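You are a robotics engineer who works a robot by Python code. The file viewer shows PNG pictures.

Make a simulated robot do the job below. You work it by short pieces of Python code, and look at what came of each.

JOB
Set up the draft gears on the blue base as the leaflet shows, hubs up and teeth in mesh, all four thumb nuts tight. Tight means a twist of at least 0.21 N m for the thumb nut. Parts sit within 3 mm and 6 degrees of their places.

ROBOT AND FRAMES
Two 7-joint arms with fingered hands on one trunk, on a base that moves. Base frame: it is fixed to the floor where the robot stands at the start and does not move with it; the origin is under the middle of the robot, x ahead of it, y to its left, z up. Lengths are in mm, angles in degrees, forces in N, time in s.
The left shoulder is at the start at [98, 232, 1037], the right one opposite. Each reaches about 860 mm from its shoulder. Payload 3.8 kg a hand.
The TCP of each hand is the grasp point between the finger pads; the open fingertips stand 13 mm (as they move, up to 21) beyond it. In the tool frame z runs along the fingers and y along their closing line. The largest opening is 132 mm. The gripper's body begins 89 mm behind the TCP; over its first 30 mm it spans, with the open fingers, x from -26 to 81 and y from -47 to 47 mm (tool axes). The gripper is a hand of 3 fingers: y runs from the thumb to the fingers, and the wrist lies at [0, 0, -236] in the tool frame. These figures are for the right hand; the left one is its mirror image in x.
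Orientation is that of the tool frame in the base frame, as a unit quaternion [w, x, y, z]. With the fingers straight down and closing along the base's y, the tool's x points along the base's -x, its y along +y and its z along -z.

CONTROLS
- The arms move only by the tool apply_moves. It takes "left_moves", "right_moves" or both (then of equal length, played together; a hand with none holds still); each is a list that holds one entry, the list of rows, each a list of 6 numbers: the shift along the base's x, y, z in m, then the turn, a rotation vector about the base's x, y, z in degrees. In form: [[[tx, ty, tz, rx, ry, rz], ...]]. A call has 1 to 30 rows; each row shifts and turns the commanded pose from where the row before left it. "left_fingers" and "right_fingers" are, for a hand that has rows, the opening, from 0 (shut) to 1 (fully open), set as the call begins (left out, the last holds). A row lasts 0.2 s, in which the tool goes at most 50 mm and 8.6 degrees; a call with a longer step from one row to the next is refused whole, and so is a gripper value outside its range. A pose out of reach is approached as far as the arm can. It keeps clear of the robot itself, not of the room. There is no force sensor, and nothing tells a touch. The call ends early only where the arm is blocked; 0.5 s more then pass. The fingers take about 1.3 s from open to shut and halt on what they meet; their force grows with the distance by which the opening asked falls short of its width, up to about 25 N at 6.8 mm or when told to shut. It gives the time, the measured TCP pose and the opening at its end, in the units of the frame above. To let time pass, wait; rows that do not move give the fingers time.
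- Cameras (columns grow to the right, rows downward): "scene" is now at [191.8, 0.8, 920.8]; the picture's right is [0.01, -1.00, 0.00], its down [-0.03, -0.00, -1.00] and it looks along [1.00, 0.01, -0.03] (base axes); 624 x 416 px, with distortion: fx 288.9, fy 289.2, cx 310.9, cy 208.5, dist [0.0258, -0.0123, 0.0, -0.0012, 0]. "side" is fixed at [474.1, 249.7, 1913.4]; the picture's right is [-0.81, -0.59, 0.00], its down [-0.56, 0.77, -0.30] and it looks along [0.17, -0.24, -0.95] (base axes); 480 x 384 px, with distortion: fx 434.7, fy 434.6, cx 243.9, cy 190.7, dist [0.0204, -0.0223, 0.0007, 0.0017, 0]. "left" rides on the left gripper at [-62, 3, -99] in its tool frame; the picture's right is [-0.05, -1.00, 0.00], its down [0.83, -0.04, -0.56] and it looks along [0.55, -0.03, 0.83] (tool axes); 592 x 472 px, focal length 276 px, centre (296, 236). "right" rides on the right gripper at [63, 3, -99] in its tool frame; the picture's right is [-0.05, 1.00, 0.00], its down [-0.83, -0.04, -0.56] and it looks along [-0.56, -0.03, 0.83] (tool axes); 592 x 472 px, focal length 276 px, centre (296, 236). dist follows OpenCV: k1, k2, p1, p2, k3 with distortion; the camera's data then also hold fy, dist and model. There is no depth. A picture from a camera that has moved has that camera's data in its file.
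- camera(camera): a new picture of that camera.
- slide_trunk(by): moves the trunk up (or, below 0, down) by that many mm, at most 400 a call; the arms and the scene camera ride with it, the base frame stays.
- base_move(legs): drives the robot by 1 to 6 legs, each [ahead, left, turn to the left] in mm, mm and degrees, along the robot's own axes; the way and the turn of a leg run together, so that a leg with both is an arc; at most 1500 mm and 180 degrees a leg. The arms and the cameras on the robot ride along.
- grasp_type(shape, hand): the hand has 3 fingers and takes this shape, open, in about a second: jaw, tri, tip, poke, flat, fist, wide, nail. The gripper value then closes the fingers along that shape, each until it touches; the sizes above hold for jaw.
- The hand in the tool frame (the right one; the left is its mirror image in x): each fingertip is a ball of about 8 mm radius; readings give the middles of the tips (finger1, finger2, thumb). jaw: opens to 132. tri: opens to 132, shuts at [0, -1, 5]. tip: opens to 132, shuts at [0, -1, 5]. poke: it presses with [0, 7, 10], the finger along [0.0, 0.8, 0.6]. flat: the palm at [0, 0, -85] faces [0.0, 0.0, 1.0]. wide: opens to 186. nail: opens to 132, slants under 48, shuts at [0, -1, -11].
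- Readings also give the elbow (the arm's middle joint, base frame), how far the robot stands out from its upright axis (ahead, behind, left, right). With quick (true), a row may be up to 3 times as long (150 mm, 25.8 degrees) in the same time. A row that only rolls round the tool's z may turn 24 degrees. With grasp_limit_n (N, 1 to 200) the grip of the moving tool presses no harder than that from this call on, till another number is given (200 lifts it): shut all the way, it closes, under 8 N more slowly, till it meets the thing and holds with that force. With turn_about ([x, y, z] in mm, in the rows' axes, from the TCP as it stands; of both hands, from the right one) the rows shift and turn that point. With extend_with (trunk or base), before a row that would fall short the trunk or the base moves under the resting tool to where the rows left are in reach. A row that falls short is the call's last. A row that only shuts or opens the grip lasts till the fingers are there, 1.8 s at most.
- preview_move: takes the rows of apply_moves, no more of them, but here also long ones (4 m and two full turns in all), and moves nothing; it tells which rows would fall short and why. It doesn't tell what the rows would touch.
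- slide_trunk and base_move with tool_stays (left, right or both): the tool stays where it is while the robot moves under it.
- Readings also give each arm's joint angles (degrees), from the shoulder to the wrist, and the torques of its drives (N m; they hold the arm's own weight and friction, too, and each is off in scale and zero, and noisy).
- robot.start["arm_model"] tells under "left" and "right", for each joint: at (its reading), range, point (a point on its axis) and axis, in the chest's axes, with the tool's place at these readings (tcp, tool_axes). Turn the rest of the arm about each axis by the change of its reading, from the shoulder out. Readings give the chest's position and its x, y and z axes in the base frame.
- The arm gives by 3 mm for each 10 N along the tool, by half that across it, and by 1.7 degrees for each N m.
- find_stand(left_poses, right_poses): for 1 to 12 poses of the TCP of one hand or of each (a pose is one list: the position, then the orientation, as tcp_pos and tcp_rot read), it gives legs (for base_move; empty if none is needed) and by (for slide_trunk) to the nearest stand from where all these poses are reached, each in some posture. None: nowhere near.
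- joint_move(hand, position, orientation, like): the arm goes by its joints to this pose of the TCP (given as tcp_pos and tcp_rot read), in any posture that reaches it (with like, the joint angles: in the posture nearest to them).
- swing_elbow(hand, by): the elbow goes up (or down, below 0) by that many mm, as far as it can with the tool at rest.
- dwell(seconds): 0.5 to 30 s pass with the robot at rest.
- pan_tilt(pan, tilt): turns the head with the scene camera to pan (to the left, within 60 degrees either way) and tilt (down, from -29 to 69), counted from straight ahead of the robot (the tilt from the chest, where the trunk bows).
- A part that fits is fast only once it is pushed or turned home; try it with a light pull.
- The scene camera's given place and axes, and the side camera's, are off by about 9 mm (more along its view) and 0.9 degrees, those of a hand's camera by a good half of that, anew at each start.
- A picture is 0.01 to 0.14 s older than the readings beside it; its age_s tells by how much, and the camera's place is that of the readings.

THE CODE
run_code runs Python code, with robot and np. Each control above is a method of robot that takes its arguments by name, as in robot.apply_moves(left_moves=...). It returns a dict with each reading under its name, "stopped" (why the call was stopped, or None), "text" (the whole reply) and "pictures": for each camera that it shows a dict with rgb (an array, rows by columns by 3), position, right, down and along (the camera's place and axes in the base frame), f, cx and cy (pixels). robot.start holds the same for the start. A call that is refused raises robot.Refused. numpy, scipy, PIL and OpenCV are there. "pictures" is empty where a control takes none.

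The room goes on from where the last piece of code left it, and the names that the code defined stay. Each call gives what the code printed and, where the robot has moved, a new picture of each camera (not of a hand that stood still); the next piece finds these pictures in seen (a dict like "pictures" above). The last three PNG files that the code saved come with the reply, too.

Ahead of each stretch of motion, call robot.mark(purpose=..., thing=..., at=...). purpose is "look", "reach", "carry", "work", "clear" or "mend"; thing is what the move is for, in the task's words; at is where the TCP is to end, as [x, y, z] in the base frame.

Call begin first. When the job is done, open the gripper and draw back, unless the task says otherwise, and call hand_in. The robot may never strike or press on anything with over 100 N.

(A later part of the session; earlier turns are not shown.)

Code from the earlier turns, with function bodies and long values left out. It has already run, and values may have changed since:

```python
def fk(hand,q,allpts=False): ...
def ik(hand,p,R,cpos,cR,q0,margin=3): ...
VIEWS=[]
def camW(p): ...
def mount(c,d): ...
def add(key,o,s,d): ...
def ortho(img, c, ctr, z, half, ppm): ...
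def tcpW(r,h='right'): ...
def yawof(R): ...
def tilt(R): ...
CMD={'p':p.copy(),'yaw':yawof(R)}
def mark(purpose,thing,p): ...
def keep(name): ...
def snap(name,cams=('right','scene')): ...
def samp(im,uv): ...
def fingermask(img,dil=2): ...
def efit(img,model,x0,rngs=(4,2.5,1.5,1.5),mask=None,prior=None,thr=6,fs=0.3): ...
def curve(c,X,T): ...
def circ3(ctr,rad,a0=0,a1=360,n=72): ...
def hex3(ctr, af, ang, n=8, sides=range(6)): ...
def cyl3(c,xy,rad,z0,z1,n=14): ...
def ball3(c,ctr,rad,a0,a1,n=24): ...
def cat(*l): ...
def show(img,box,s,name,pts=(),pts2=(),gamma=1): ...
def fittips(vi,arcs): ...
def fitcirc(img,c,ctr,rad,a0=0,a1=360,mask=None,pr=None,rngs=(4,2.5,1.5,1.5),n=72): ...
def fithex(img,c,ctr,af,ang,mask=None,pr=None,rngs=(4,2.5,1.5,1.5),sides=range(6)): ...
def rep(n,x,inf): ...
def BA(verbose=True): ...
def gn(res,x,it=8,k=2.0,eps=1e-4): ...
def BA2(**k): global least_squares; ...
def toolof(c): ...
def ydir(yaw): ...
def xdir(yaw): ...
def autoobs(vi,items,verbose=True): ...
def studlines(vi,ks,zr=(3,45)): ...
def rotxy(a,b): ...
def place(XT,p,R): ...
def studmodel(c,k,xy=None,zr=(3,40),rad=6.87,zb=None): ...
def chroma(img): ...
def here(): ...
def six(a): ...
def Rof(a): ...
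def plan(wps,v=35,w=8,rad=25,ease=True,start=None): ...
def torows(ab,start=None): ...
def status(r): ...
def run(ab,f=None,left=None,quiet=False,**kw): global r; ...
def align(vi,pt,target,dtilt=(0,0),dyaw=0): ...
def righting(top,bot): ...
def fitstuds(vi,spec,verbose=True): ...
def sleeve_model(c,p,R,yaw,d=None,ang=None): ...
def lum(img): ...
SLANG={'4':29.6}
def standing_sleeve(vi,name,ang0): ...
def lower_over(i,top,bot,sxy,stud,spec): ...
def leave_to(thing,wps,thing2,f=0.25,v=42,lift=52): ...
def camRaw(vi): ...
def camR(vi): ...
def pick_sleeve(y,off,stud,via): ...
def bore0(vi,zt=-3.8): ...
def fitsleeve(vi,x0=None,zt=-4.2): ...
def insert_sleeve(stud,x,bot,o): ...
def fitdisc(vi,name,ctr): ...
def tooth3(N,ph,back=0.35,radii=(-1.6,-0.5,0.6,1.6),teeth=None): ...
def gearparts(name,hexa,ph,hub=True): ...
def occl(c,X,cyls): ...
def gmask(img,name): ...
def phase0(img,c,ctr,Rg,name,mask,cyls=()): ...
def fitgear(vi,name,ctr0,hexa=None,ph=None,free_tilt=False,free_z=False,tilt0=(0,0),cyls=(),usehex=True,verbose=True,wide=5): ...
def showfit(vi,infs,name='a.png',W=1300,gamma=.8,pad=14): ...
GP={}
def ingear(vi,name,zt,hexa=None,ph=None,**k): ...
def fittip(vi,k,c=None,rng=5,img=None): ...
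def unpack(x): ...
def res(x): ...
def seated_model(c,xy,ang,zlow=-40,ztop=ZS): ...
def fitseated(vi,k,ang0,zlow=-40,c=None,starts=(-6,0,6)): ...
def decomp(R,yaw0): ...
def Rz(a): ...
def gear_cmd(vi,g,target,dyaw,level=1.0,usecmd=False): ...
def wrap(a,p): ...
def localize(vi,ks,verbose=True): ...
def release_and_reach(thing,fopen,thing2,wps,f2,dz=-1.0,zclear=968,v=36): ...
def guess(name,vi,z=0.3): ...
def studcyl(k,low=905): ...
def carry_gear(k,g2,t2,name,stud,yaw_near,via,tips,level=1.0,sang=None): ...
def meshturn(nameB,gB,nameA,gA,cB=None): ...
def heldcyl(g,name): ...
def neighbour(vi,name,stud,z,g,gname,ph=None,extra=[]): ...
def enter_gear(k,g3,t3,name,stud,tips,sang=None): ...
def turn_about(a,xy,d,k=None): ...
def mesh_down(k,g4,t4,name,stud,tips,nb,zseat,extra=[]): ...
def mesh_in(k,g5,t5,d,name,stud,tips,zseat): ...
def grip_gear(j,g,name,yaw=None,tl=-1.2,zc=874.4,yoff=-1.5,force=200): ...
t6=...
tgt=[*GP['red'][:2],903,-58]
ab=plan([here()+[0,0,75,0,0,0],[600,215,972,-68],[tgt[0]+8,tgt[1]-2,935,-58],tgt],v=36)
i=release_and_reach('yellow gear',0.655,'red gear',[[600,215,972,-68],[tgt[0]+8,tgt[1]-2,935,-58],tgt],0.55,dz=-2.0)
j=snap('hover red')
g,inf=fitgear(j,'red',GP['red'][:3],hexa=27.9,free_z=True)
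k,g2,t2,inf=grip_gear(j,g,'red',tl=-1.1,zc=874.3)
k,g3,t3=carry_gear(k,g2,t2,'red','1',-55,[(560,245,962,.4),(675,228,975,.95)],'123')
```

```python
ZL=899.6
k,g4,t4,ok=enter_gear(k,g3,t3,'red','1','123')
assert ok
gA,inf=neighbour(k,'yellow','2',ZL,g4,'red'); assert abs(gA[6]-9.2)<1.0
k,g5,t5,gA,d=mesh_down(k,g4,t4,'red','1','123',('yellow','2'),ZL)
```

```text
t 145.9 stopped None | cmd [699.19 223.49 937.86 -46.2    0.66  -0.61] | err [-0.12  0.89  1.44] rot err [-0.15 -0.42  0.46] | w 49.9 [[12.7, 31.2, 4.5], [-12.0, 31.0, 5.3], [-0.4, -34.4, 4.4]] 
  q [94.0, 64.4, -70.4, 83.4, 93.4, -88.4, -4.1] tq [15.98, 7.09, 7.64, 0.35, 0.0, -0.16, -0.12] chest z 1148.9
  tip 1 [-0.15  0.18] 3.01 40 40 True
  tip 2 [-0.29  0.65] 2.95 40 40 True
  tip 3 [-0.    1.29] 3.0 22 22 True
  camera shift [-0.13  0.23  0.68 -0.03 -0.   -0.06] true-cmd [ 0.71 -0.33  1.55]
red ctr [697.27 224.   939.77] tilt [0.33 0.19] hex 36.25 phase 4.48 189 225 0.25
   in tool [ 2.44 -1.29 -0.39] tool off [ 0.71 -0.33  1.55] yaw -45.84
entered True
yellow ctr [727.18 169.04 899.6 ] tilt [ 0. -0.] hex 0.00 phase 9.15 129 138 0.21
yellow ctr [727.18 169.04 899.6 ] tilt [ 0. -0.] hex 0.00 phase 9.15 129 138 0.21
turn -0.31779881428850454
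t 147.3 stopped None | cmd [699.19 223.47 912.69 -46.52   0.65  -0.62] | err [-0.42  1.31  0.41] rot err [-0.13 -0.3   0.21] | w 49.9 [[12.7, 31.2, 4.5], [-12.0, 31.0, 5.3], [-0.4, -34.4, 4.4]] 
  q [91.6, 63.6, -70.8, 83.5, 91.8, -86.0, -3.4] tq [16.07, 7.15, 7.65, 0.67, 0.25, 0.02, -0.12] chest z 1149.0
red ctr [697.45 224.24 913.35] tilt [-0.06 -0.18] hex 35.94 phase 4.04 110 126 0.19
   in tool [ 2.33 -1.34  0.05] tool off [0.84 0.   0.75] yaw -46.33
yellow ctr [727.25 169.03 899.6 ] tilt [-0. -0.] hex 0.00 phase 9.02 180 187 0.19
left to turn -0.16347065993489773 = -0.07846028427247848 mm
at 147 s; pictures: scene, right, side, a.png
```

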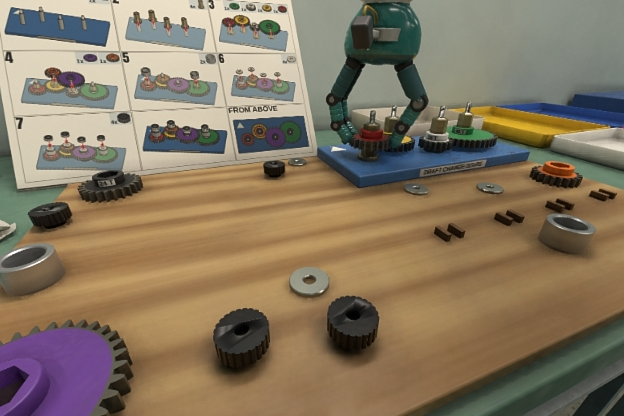

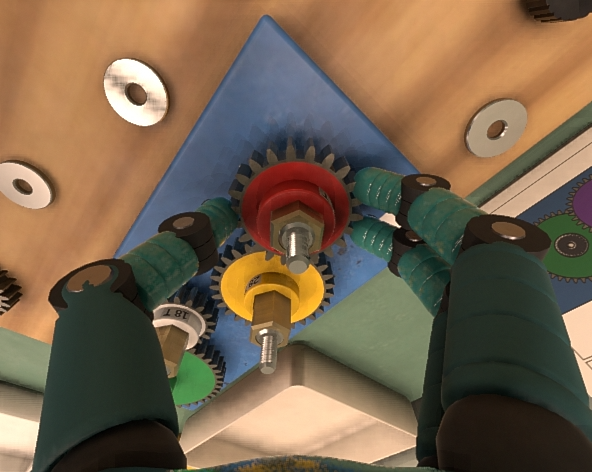

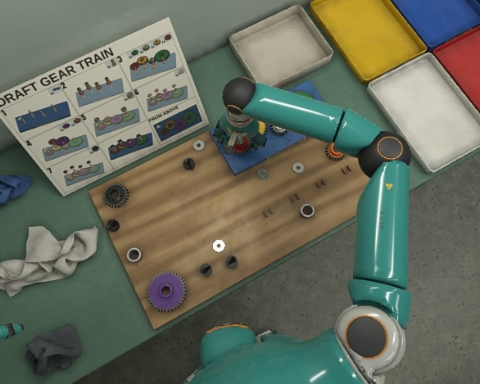

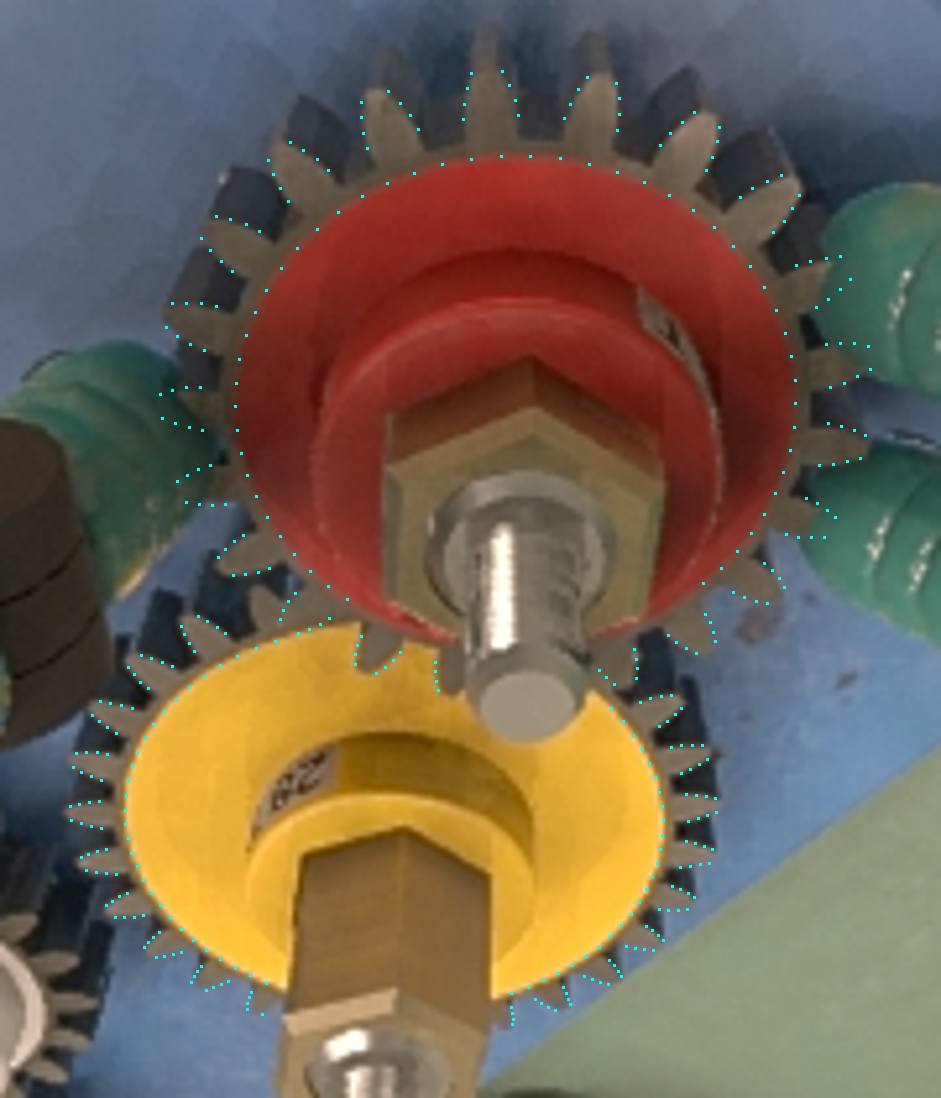

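```python
k,g6,t6,ok=mesh_in(k,g5,t5,d*.5,'red','1','123',ZL)
def vidx(name): return len(VIEWS)-1-[v[0] for v in VIEWS][::-1].index(name)
for nm in ('yellow on','yellow in','red on'): fitseated(vidx(nm),'3',24,zlow=-18)
for nm in ('red on','red in'): fitseated(vidx(nm),'2',30,zlow=-18)
```

```text
t 148.5 stopped None | cmd [699.18 223.47 906.19 -46.6    0.65  -0.62] | err [ 0.57 -0.32 -0.19] rot err [-0.13 -0.3   0.29] | w 49.9 [[12.7, 31.2, 4.5], [-12.0, 31.0, 5.3], [-0.4, -34.4, 4.4]] 
  q [90.9, 63.3, -71.0, 83.2, 91.4, -85.4, -3.5] tq [16.21, 6.74, 7.83, 0.13, 0.02, 0.09, -0.14] chest z 1148.9
red ctr [697.7  223.77 906.75] tilt [-0.2  -0.33] hex 35.85 phase 4.07 84 92 0.14
   in tool [ 2.39 -1.35  0.04] tool off [ 1.14 -0.49  0.63] yaw -46.39
meshing True
t 149.3 stopped None | cmd [699.18 223.47 899.04 -46.6    0.65  -0.62] | err [0.46 0.62 1.16] rot err [-0.13 -0.3   0.29] | w 49.9 [[12.7, 31.2, 4.5], [-12.0, 31.0, 5.3], [-0.4, -34.4, 4.4]] 
  q [90.4, 63.0, -71.1, 83.1, 91.0, -84.8, -3.5] tq [16.01, 6.85, 7.75, 0.25, -0.02, 0.12, -0.13] chest z 1148.9
red ctr [697.81 223.71 900.18] tilt [-0.14 -0.23] hex 35.85 phase 4.13 88 98 0.14
   in tool [ 2.41 -1.36  0.03] tool off [ 1.27 -0.56  1.2 ] yaw -46.36
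view 60 sleeve 3 d [ 0.03 -0.15] ang 25.7 66 69
view 61 sleeve 3 d [ 0.11 -0.14] ang 25.3 74 77
view 67 sleeve 3 d [ 0.05 -0.49] ang 24.8 59 69
view 67 sleeve 2 d [-0.06 -0.39] ang 29.9 62 69
view 68 sleeve 2 d [ 0.08 -0.42] ang 30.2 63 68
at 149 s; pictures: scene, right, side, a.png
```

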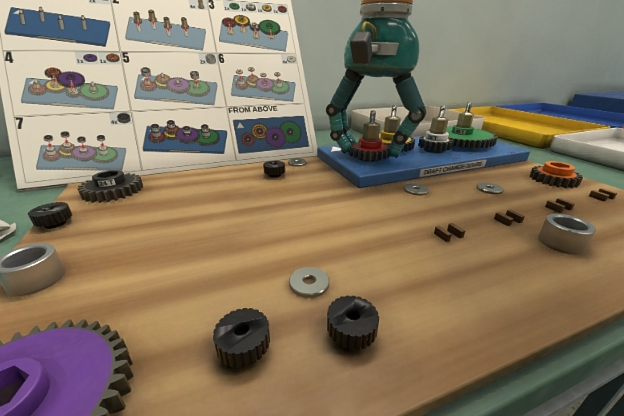

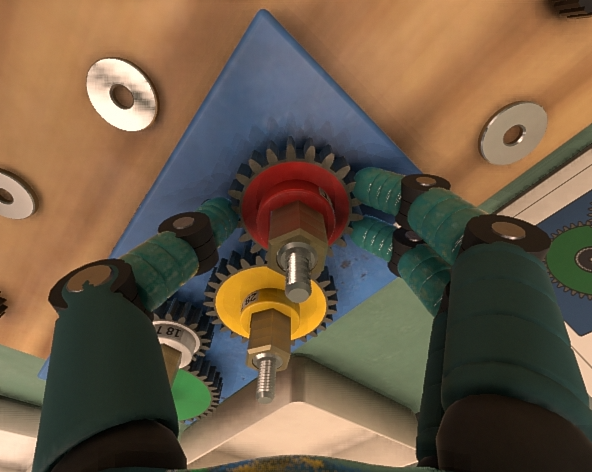

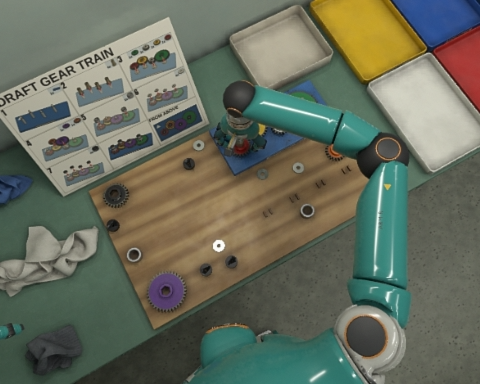

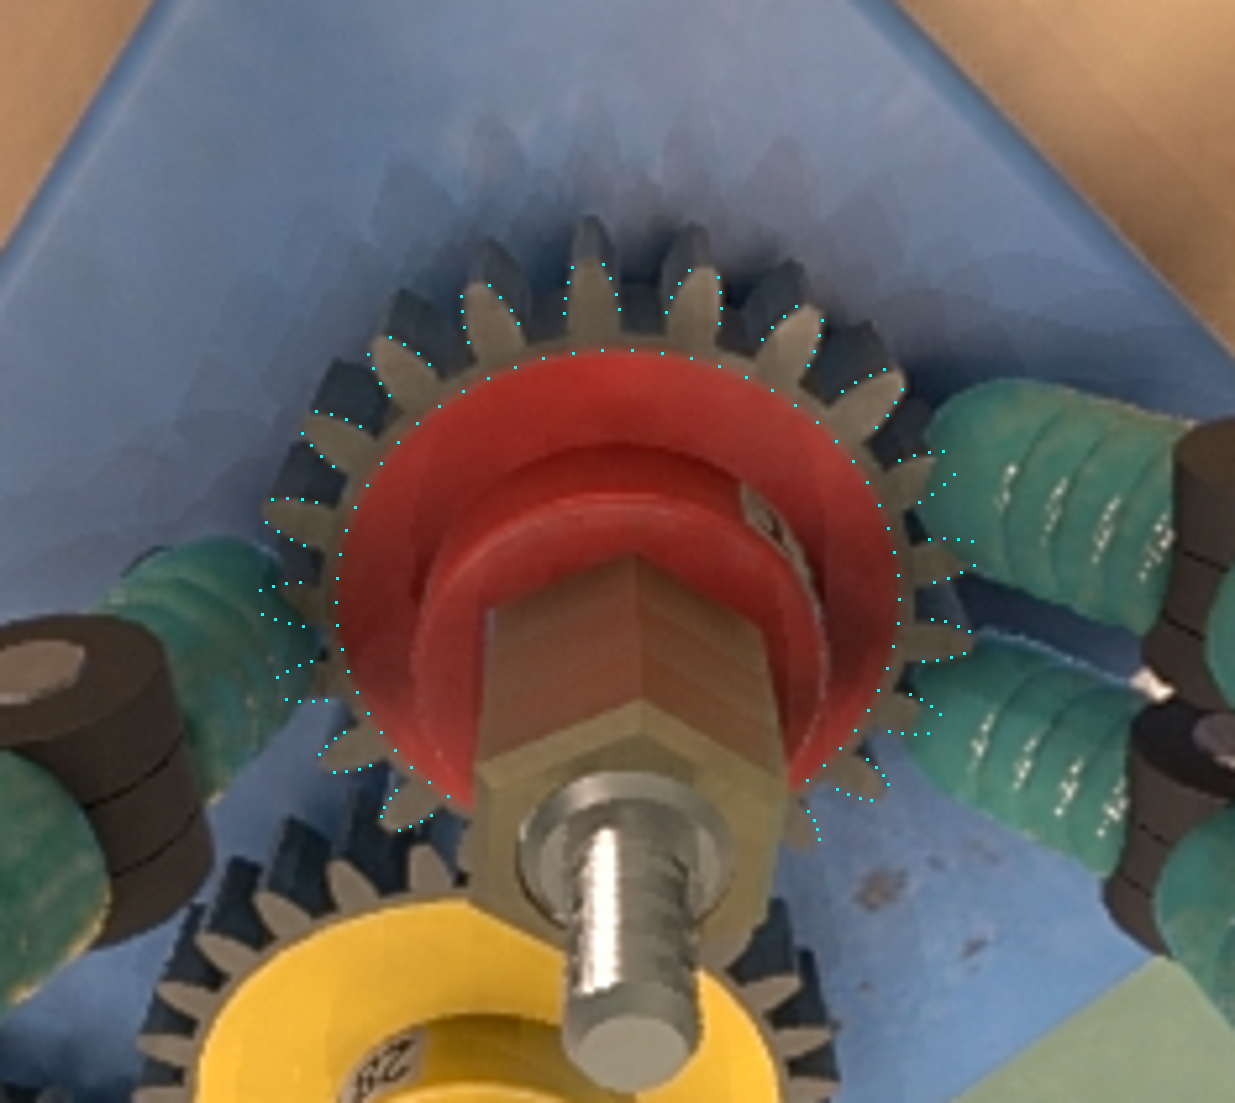

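```python
SLANG['3']=25.0; SLANG['2']=30.1
tgt=[*GP['purple'][:2],903,-40]
wp=[[610,360,972,-44],[tgt[0]+10,tgt[1]-12,935,-40],tgt]
ab=plan([here()+[0,0,75,0,0,0]]+wp,v=36); pv=robot.preview_move(right_moves=[torows(ab)])['text']; print(pv[:300]); assert 'every row is in reach' in pv
i=release_and_reach('red gear',0.55,'purple gear',wp,0.81,dz=-0.6)
localize(i,'123',False); gR,inf,_=ingear(i,'red',t6,hexa=36,ph=4.1,cyls=studcyl('1',907),usehex=False)
j=snap('hover purple'); g,inf=fitgear(j,'purple',GP['purple'][:3],free_z=True,wide=8); showfit(j,[inf],W=900); print(toolof(camR(j))[0]-CMD['p'])
```

```text
every row is in reach
right fingertips at the last pose, as now bent (base frame): [[682.0, 320.0, 899.0], [692.0, 298.0, 899.0], [627.0, 282.0, 900.0]]
t 155.8 stopped None | cmd [468.22 548.83 903.   -40.     0.     0.  ] | err [0.93 0.23 1.  ] rot err [-0.14 -0.21  0.05] | w 106.0 [[12.5, 61.8, 5.1], [-12.1, 62.6, 5.2], [0.5, -62.0, 3.9]] 
  q [104.3, 26.8, -76.7, 110.1, 88.6, -87.0, 55.4] tq [13.74, 4.68, 7.47, 0.81, 0.08, 0.17, -0.16] chest z 1147.1
red ctr [697.72 223.99 899.98] tilt [-0.45 -0.21] hex 36.00 phase 3.76 96 106 0.19
   in tool [ 2.27 -1.29 -1.43] tool off [ 1.05 -0.22  0.13] yaw -46.36
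purple ctr [463.88 548.81 875.69] tilt [ 0. -0.] hex 16.47 phase 5.38 422 444 0.18
[-0.09  1.11  0.62]
at 156 s; pictures: scene, right, side, a.png
```

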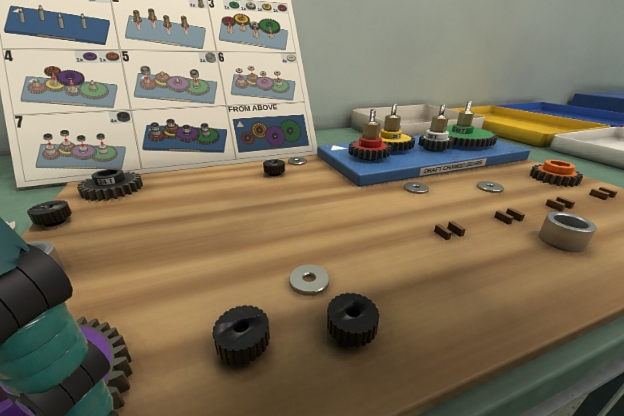

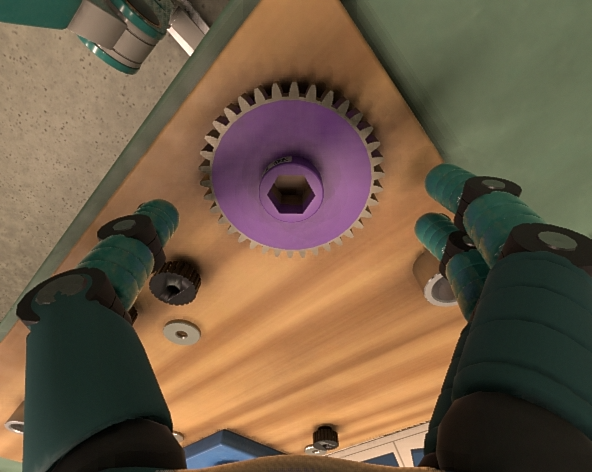

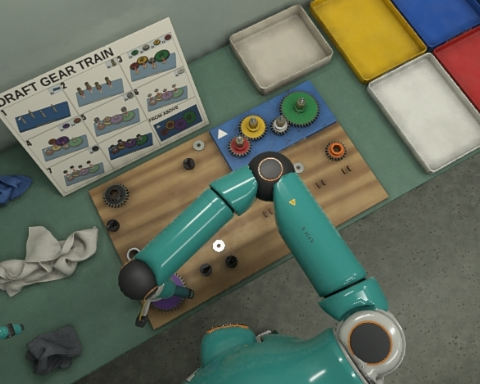

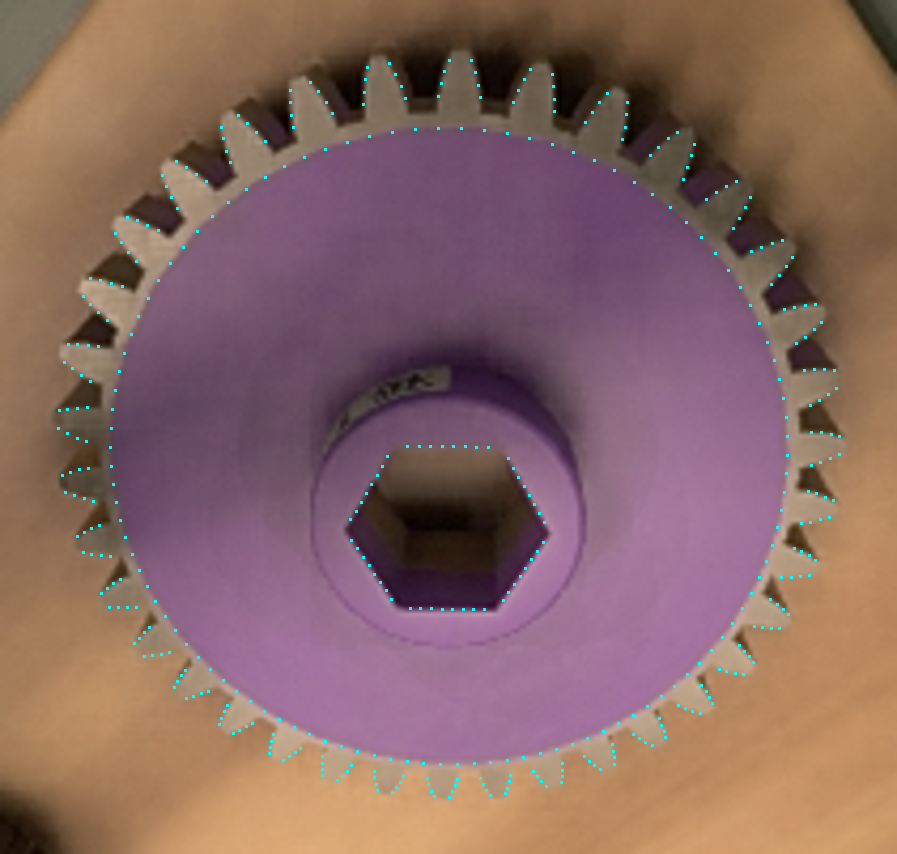

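```python
k,g2,t2,inf=grip_gear(j,g,'purple',tl=-0.75,zc=874.2,yoff=-1.0)
```

```text
t 157.3 stopped None | cmd [464.62 548.46 874.2  -40.     0.57  -0.48] | err [0.57 1.04 1.3 ] rot err [-0.15  0.2   0.05] | w 106.0 [[12.5, 61.8, 5.1], [-12.1, 62.6, 5.2], [0.5, -62.0, 3.9]] 
  q [101.6, 26.1, -79.1, 110.7, 84.6, -84.9, 56.2] tq [13.64, 3.57, 7.1, 0.8, 0.01, 0.18, -0.09] chest z 1147.1
purple ctr [465.98 546.93 874.83] tilt [0.29 0.11] hex 16.32 phase 5.40 418 439 0.20
   in tool [-0.02 -1.05 -0.17] tool off [ 2.02 -0.71  0.47] yaw -39.94
t 159.0 stopped None | cmd [464.62 548.46 874.2  -40.     0.57  -0.48] | err [ 1.39 -0.    0.9 ] rot err [-0.05  0.07  0.21] | w 82.9 [[12.3, 49.4, 5.3], [-11.7, 48.8, 5.5], [-0.1, -53.0, 4.7]] 
  q [101.7, 26.1, -79.0, 110.7, 84.6, -84.9, 56.2] tq [13.0, 4.02, 6.44, 1.09, 0.41, 0.04, -0.1] chest z 1147.1
t 160.3 stopped None | cmd [464.62 548.46 886.2  -40.     0.57  -0.48] | err [ 0.72 -0.21  0.7 ] rot err [-0.16  0.08 -0.05] | w 82.1 [[11.8, 49.4, 5.7], [-11.7, 48.8, 5.5], [-0.1, -53.0, 4.7]] 
  q [102.5, 26.5, -77.9, 111.1, 86.0, -85.8, 56.3] tq [15.85, 4.62, 9.13, 1.17, 0.13, 0.01, -0.1] chest z 1147.1
purple ctr [464.78 548.03 885.8 ] tilt [ 0.09 -0.08] hex 14.28 phase 3.25 375 408 0.19
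   in tool [-0.01 -1.66  0.8 ] tool off [1.21 0.84 0.41] yaw -39.9
at 160 s; pictures: scene, right, side, a.png
```

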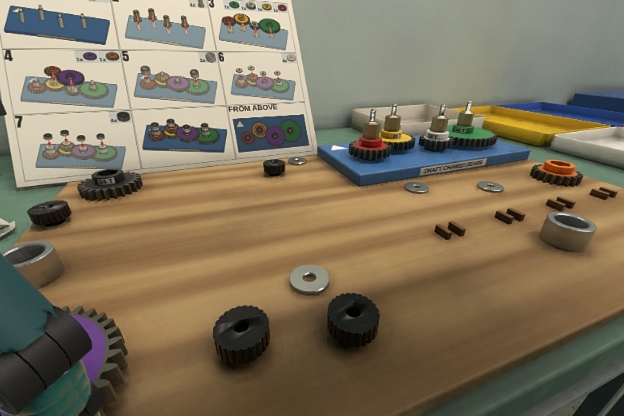

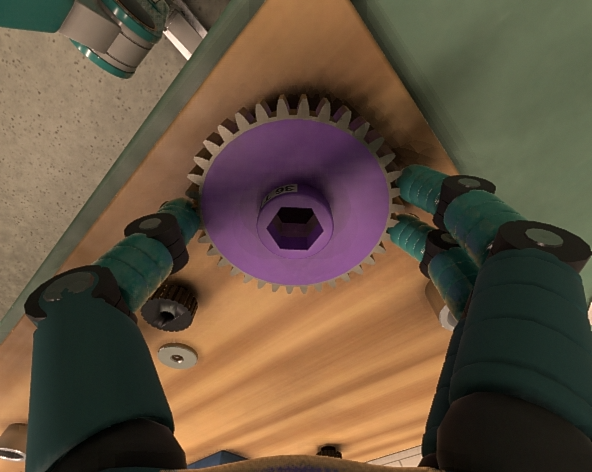

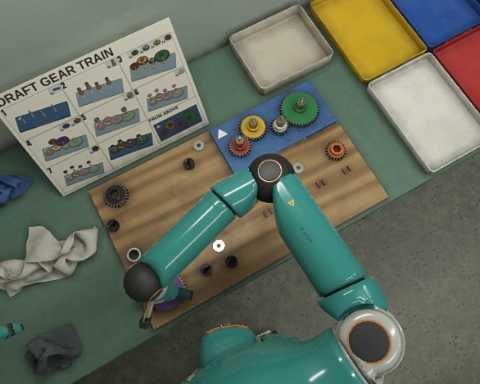

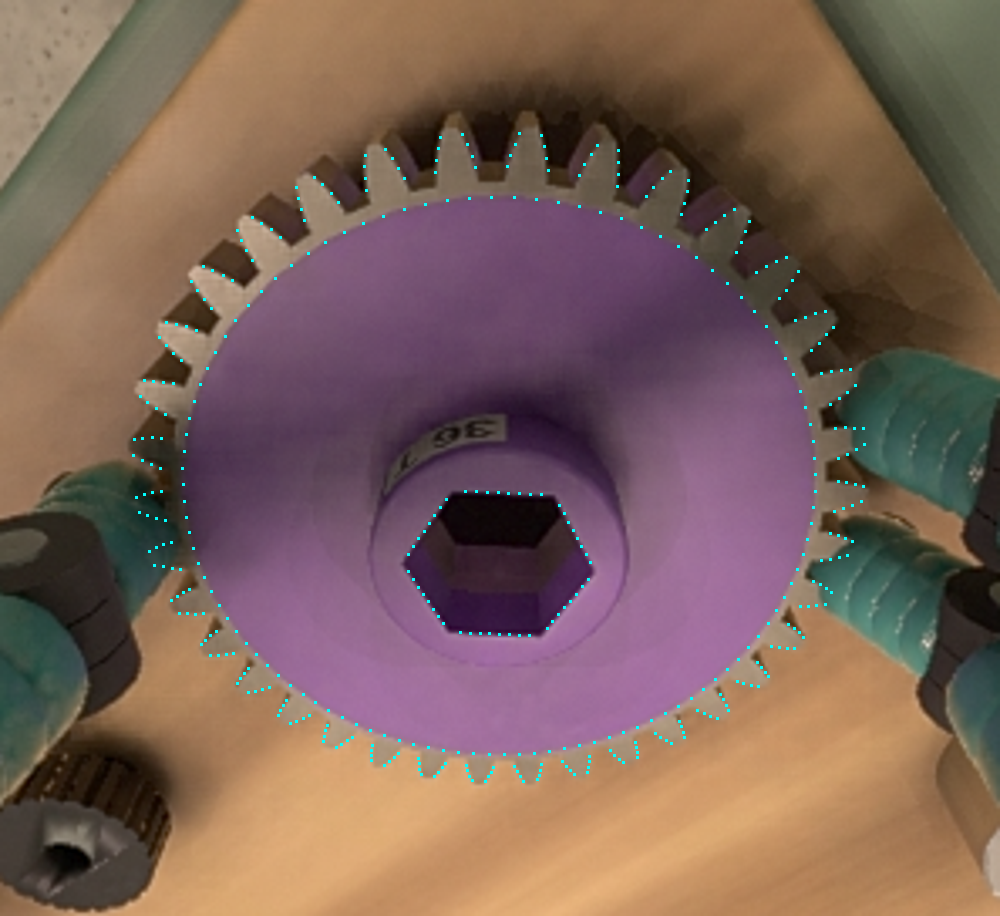

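```python
g2[3:5]-=[.15,.05]
k,g3,t3=carry_gear(k,g2,t2,'purple','3',-88,[(520,430,962,.25),(610,230,974,.7),(680,125,976,.97)],'324')
```

```text
[698.23 107.2  948.31 -89.28   0.15  -0.71]
t 166.0 stopped None | cmd [698.23 107.2  948.31 -89.28   0.15  -0.71] | err [1.11 0.06 1.29] rot err [-0.16  0.04  0.18] | w 81.9 [[11.9, 48.1, 5.9], [-11.7, 48.8, 5.5], [-0.1, -53.0, 4.7]] 
  q [91.5, 74.0, -69.8, 76.9, 95.4, -88.9, 23.2] tq [17.18, 7.99, 9.09, -0.36, 0.12, -0.01, -0.19] chest z 1147.6
  tip 3 [1.28 2.19] 3.02 40 40 True
  tip 2 [-0.35  1.66] 3.33 17 22 False
  tip 4 [1.33 2.5 ] 2.78 24 24 True
  camera shift [-1.2  -1.89  0.36 -0.03  0.01 -0.06] true-cmd [-0.28 -0.12  0.85]
purple ctr [696.39 106.86 948.05] tilt [ 0.05 -0.3 ] hex 24.41 phase 3.80 380 402 0.18
   in tool [-0.2  -1.58  1.1 ] tool off [-0.28 -0.12  0.85] yaw -89.22
stud - gear [0.69 0.  ]
at 166 s; pictures: scene, right, side, a.png
```

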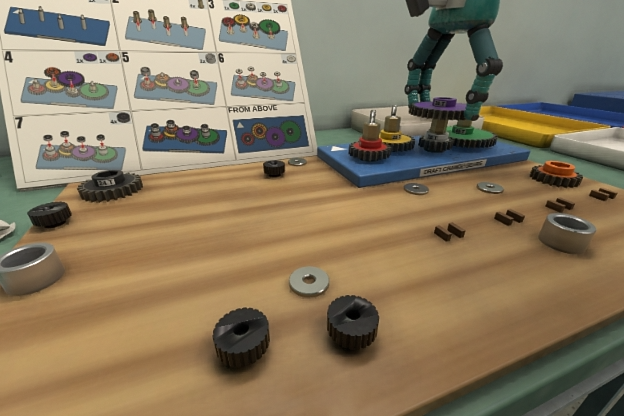

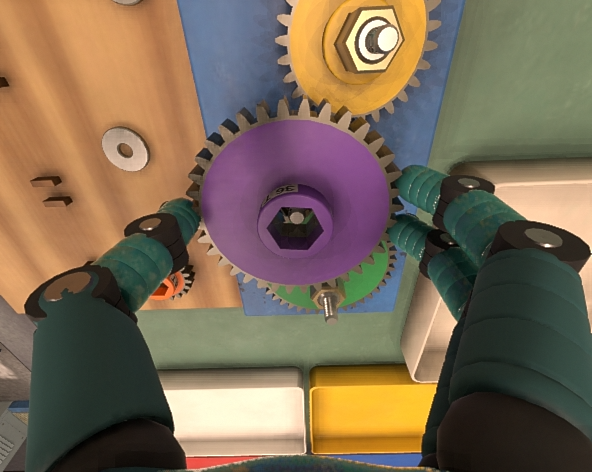

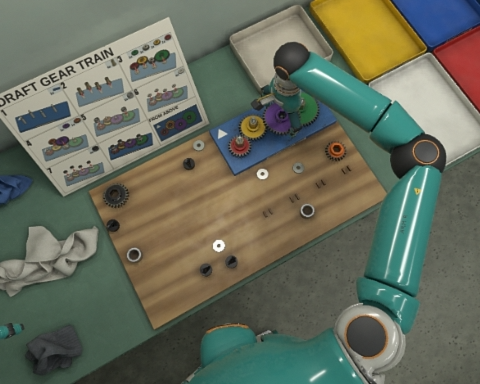

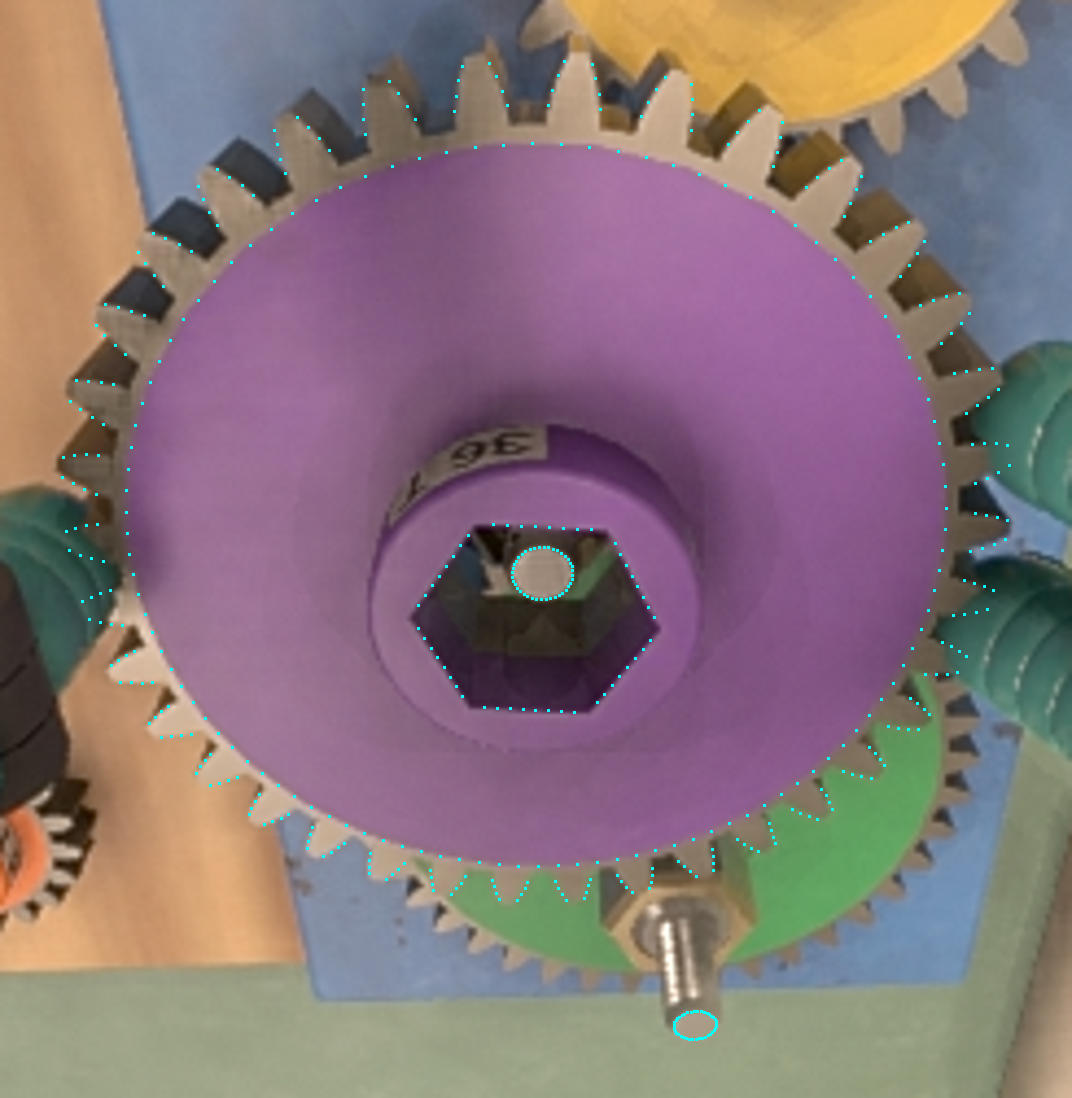

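```python
ZU=921.5
xs,_=fitseated(k,'2',30,zlow=-18); SLANG['2']=xs[2]
k,g4,t4,ok=enter_gear(k,g3,t3,'purple','3','324')
if ok:
    a=here()+[0,0,ZU-g4[2],0,0,0]; mark('carry','purple gear',a)
    run(plan([a],v=6))
    k=snap('purple down'); localize(k,'234'); g6,inf,t6=ingear(k,'purple',t4,hexa=25,ph=g4[6],cyls=studcyl('3',929),usehex=False); showfit(k,[inf],pad=30)
```

```text
view 76 sleeve 2 d [-0.15 -0.04] ang 30.2 67 67
t 167.5 stopped None | cmd [698.92 107.22 938.71 -88.68   0.15  -0.71] | err [2.22 0.44 1.09] rot err [-0.1   0.14  0.06] | w 81.9 [[11.9, 48.1, 5.9], [-11.5, 48.0, 4.8], [-0.1, -53.0, 4.7]] 
  q [90.5, 73.6, -69.9, 76.8, 95.0, -87.9, 22.7] tq [16.43, 7.76, 8.79, -0.31, 0.08, 0.15, -0.2] chest z 1147.6
  tip 3 [0.44 2.08] 3.04 40 40 True
  tip 2 [0.08 1.75] 2.99 40 40 True
  tip 4 [0.4  2.48] 2.87 25 25 True
  camera shift [-0.27 -1.68  0.55 -0.01 -0.   -0.1 ] true-cmd [-0.25 -0.15  1.02]
purple ctr [697.06 106.84 938.62] tilt [-0.14 -0.24] hex 25.04 phase 4.25 377 400 0.18
   in tool [-0.2  -1.61  1.1 ] tool off [-0.25 -0.15  1.02] yaw -88.74
entered True
t 168.9 stopped None | cmd [698.92 107.22 921.59 -88.68   0.15  -0.71] | err [1.51 0.55 0.01] rot err [-0.1   0.14  0.06] | w 81.8 [[11.9, 48.1, 5.9], [-11.5, 48.0, 4.8], [-0.1, -53.0, 4.7]] 
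  q [88.7, 73.1, -70.0, 77.1, 94.3, -86.1, 22.9] tq [16.17, 7.66, 8.59, -0.18, 0.19, -0.02, -0.17] chest z 1147.6
  tip 2 [-0.28 -1.07] 3.01 16 20 False
  tip 3 [1.3 2.3] 2.98 40 40 True
  tip 4 [1.35 2.22] 2.97 25 28 True
  camera shift [-1.24 -2.21  0.05  0.    0.02 -0.03] true-cmd [-0.36 -0.11  0.89]
purple ctr [696.96 106.82 921.26] tilt [-0.08 -0.27] hex 25.00 phase 4.31 328 342 0.17
   in tool [-0.26 -1.61  1.2 ] tool off [-0.36 -0.11  0.89] yaw -88.64
at 169 s; pictures: scene, right, side, a.png
```

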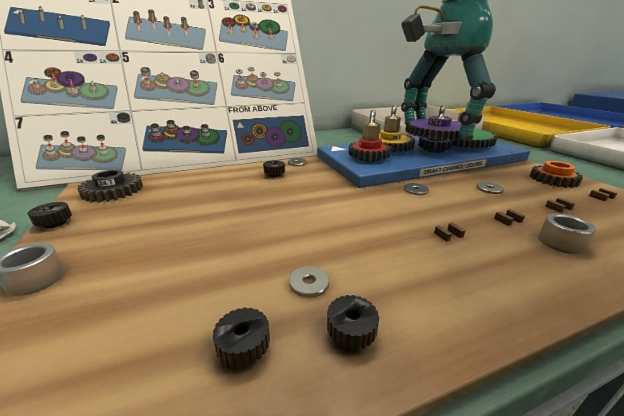

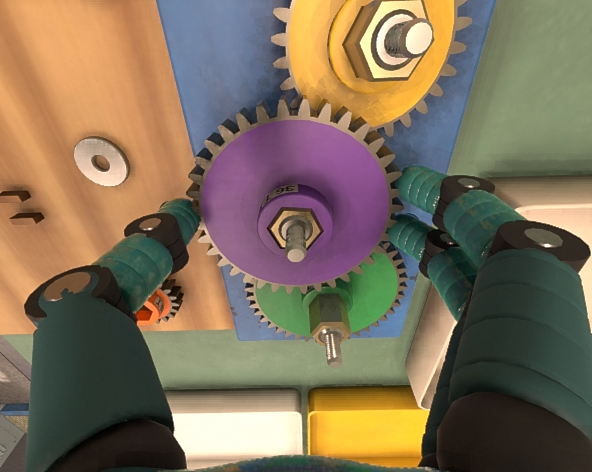

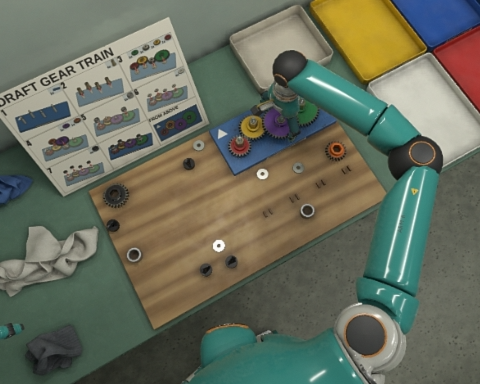

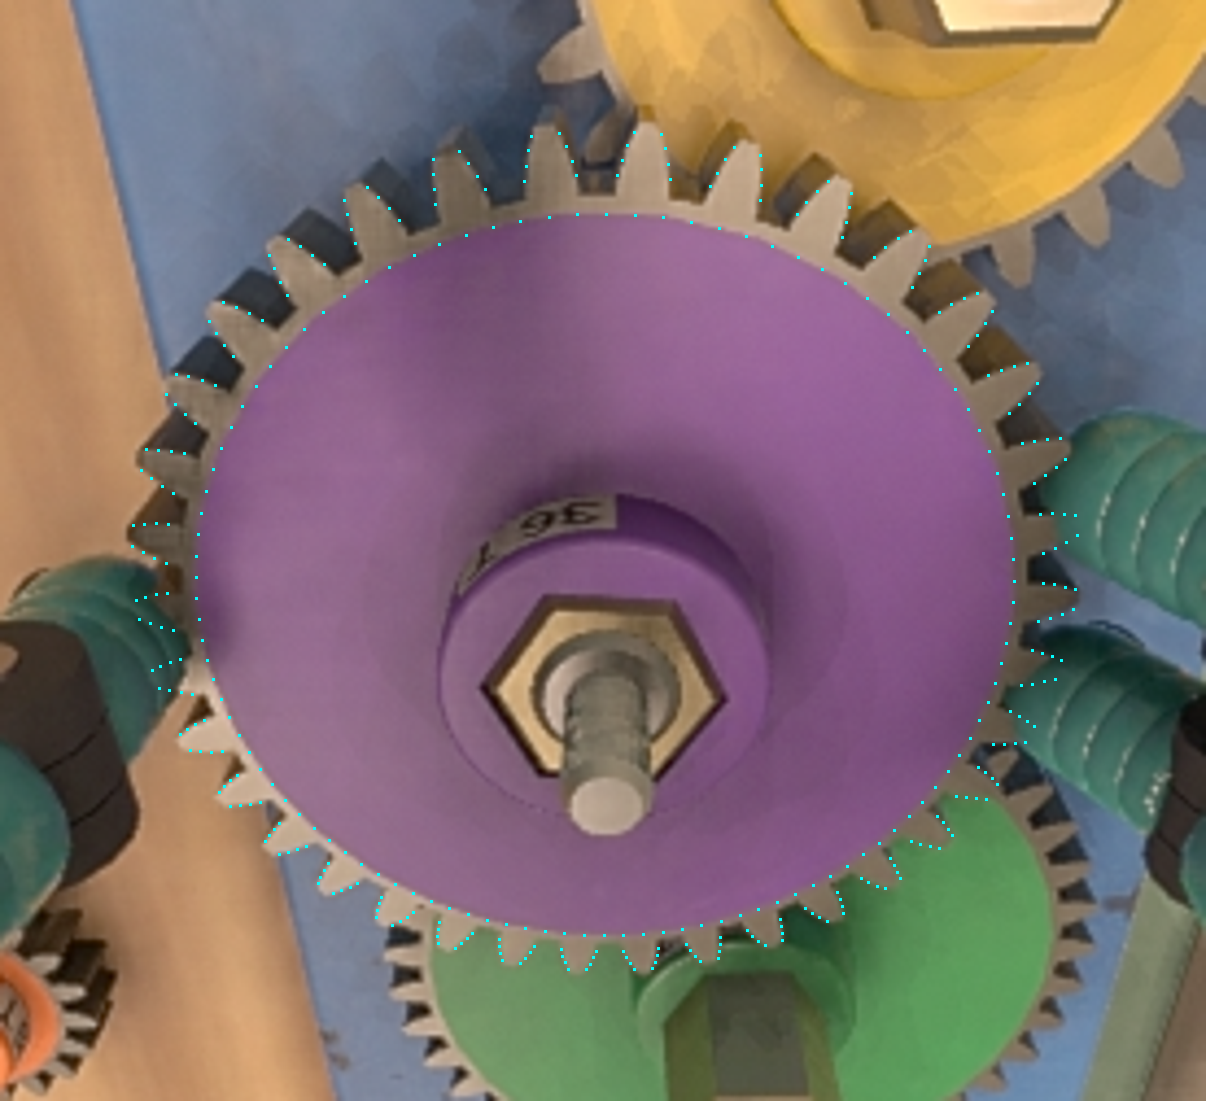

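```python
tgt=[*GP['orange'][:2],903,-56]
wp=[[640,60,972,-76],[tgt[0]+4,tgt[1]+3,935,-57],tgt]
i=release_and_reach('purple gear',0.795,'orange gear',wp,0.51,dz=0)
localize(i,'34',False); gP,inf,_=ingear(i,'purple',t6,hexa=25,ph=4.3,cyls=studcyl('3',929),usehex=False)
j=snap('hover orange'); g,inf=fitgear(j,'orange',GP['orange'][:3],hexa=28,free_z=True,wide=6); showfit(j,[inf],W=900); print(toolof(camR(j))[0]-CMD['p'])
```

```text
t 173.0 stopped None | cmd [574.57   7.57 903.   -56.     0.     0.  ] | err [0.26 1.56 1.2 ] rot err [-0.14 -0.08 -0.19] | w 67.0 [[12.5, 41.3, 4.7], [-12.7, 40.8, 5.4], [-0.1, -42.3, 4.2]] 
  q [76.5, 99.4, -70.1, 98.7, 100.3, -75.4, -15.6] tq [8.34, 9.21, 6.98, -0.77, 0.03, 0.12, -0.17] chest z 1145.8
purple ctr [696.94 106.7  920.97] tilt [ 0.04 -0.07] hex 25.00 phase 4.32 376 389 0.16
   in tool [-0.33 -1.58  0.9 ] tool off [-0.42 -0.16  0.3 ] yaw -88.68
orange ctr [575.34   8.16 873.46] tilt [0. 0.] hex 27.83 phase 7.96 238 247 0.20
[0.36 1.56 0.83]
at 173 s; pictures: scene, right, side, a.png
```

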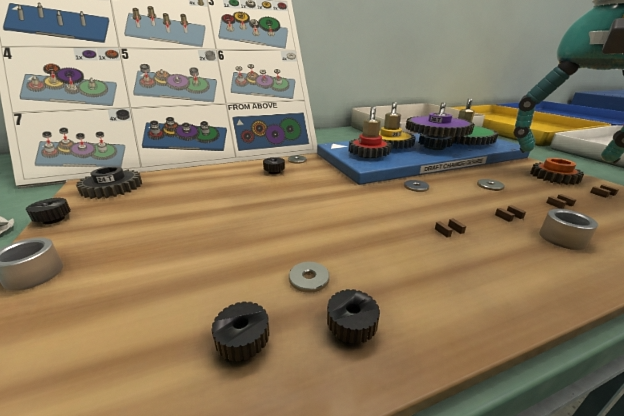

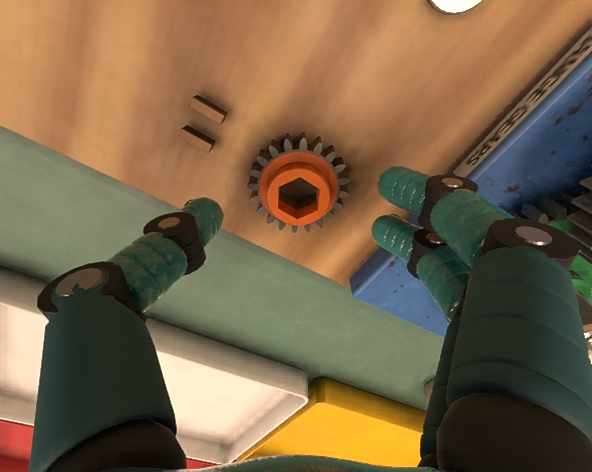

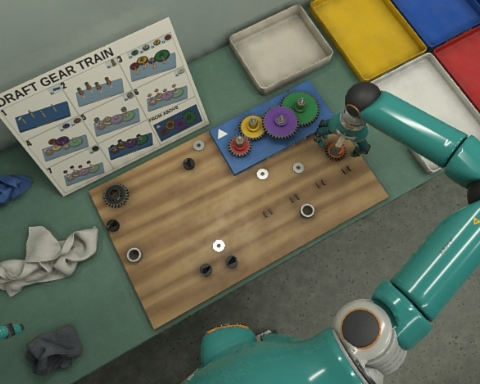

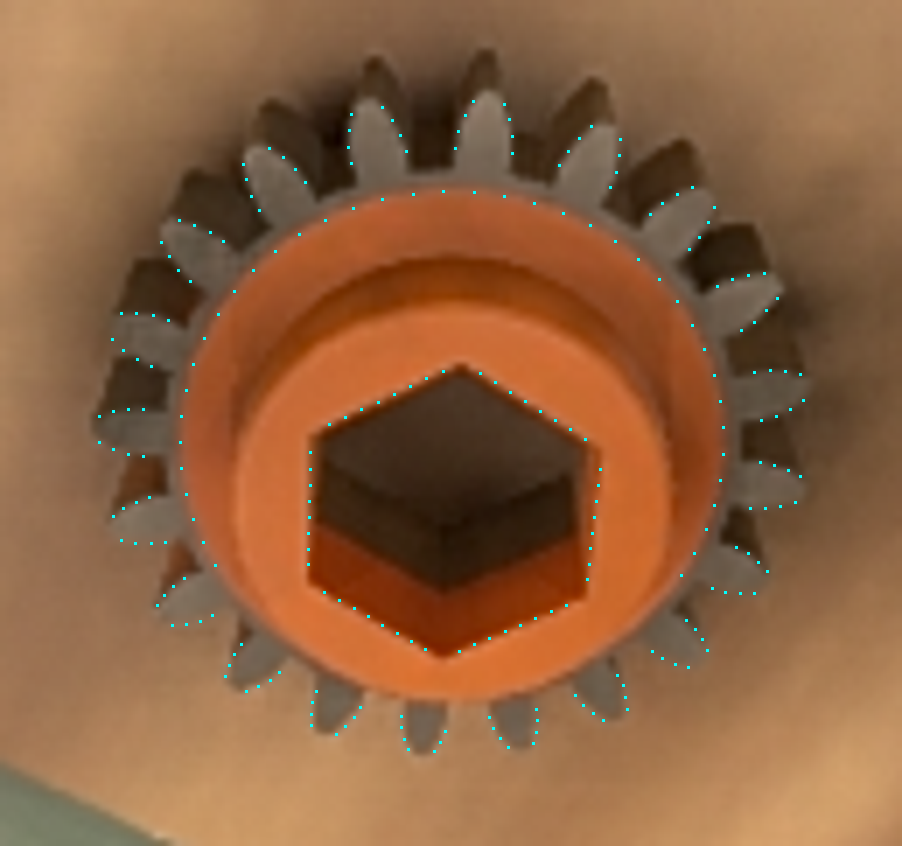

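```python
def grip_gear(j,g,name,yaw=None,tl=-1.2,zc=874.4,yoff=-1.5,force=200):
    pT,RT=toolof(camR(j)); a=here(); a[3]=a[3] if yaw is None else yaw
    a[:2]+=(np.r_[g[:2],0]-yoff*ydir(a[3])-pT)[:2]; a[2]=zc; a[4:6]=tl*xdir(a[3])[:2]
    mark('reach',name+' gear',a)
    run(plan([a+[0,0,6,0,0,0],a],v=10,rad=3))
    i=snap('at '+name); g0,inf,t0=ingear(i,name,[0,yoff-.3,0.3],hexa=g[5])
    assert -2.2<t0[2]<1.9 and abs(t0[0])<2.5 and abs(t0[1]-yoff)<2.5,'not in place'
    run([here()-[0,0,max(0,t0[2]-.7),0,0,0]],f=0,grasp_limit_n=force,quiet=True); run([here()]*3,f=0)
    mark('carry',name+' gear',here()+[0,0,12,0,0,0])
    a=here(); run([a+[0,0,z,0,0,0] for z in (1,3,7,12)])
    k=snap('lift '+name); g2,inf,t2=ingear(k,name,guess(name,k),hexa=g0[5]); showfit(k,[inf],W=1000,pad=40)
    return k,g2,t2,inf
k,g2,t2,inf=grip_gear(j,g,'orange',tl=-1.1,zc=873.6)
```

```text
t 174.4 stopped None | cmd [576.23   7.44 873.6  -56.     0.62  -0.91] | err [0.16 0.99 2.9 ] rot err [-0.13  0.07 -0.19] | w 67.1 [[12.5, 41.3, 4.7], [-12.7, 40.8, 5.4], [-0.1, -42.3, 4.2]] 
  q [74.5, 97.1, -73.7, 97.2, 99.3, -70.1, -16.0] tq [8.1, 8.59, 6.15, -0.48, -0.13, 0.24, -0.11] chest z 1150.2
orange ctr [576.07   8.46 874.91] tilt [0.62 0.28] hex 27.92 phase 7.88 219 229 0.21
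   in tool [ 0.86 -0.59 -0.1 ] tool off [0.81 0.63 1.22] yaw -56.19
t 176.9 stopped None | cmd [576.23   7.44 873.6  -56.     0.62  -0.91] | err [-0.07  1.    2.4 ] rot err [-0.21  0.21 -0.1 ] | w 47.0 [[12.6, 25.3, 3.0], [-11.7, 25.8, 4.1], [0.0, -36.2, 3.3]] 
  q [74.5, 97.1, -73.7, 97.3, 99.2, -70.0, -16.1] tq [8.89, 8.86, 7.25, -0.08, 0.43, 0.62, -0.09] chest z 1150.2
t 178.9 stopped None | cmd [576.23   7.44 885.6  -56.     0.62  -0.91] | err [0.95 0.48 0.9 ] rot err [-0.13  0.07 -0.1 ] | w 46.4 [[12.6, 25.3, 3.0], [-11.7, 25.8, 4.1], [0.0, -36.2, 3.3]] 
  q [75.1, 97.9, -72.9, 97.6, 99.9, -71.2, -16.3] tq [8.88, 9.61, 7.48, -1.06, 0.05, 0.19, -0.13] chest z 1150.2
orange ctr [572.79   8.38 887.05] tilt [ 1.18 -0.08] hex 27.64 phase 7.84 190 203 0.18
   in tool [ 2.37 -4.15 -0.86] tool off [1.35 1.29 0.68] yaw -56.13
at 179 s; pictures: scene, right, side, a.png
```

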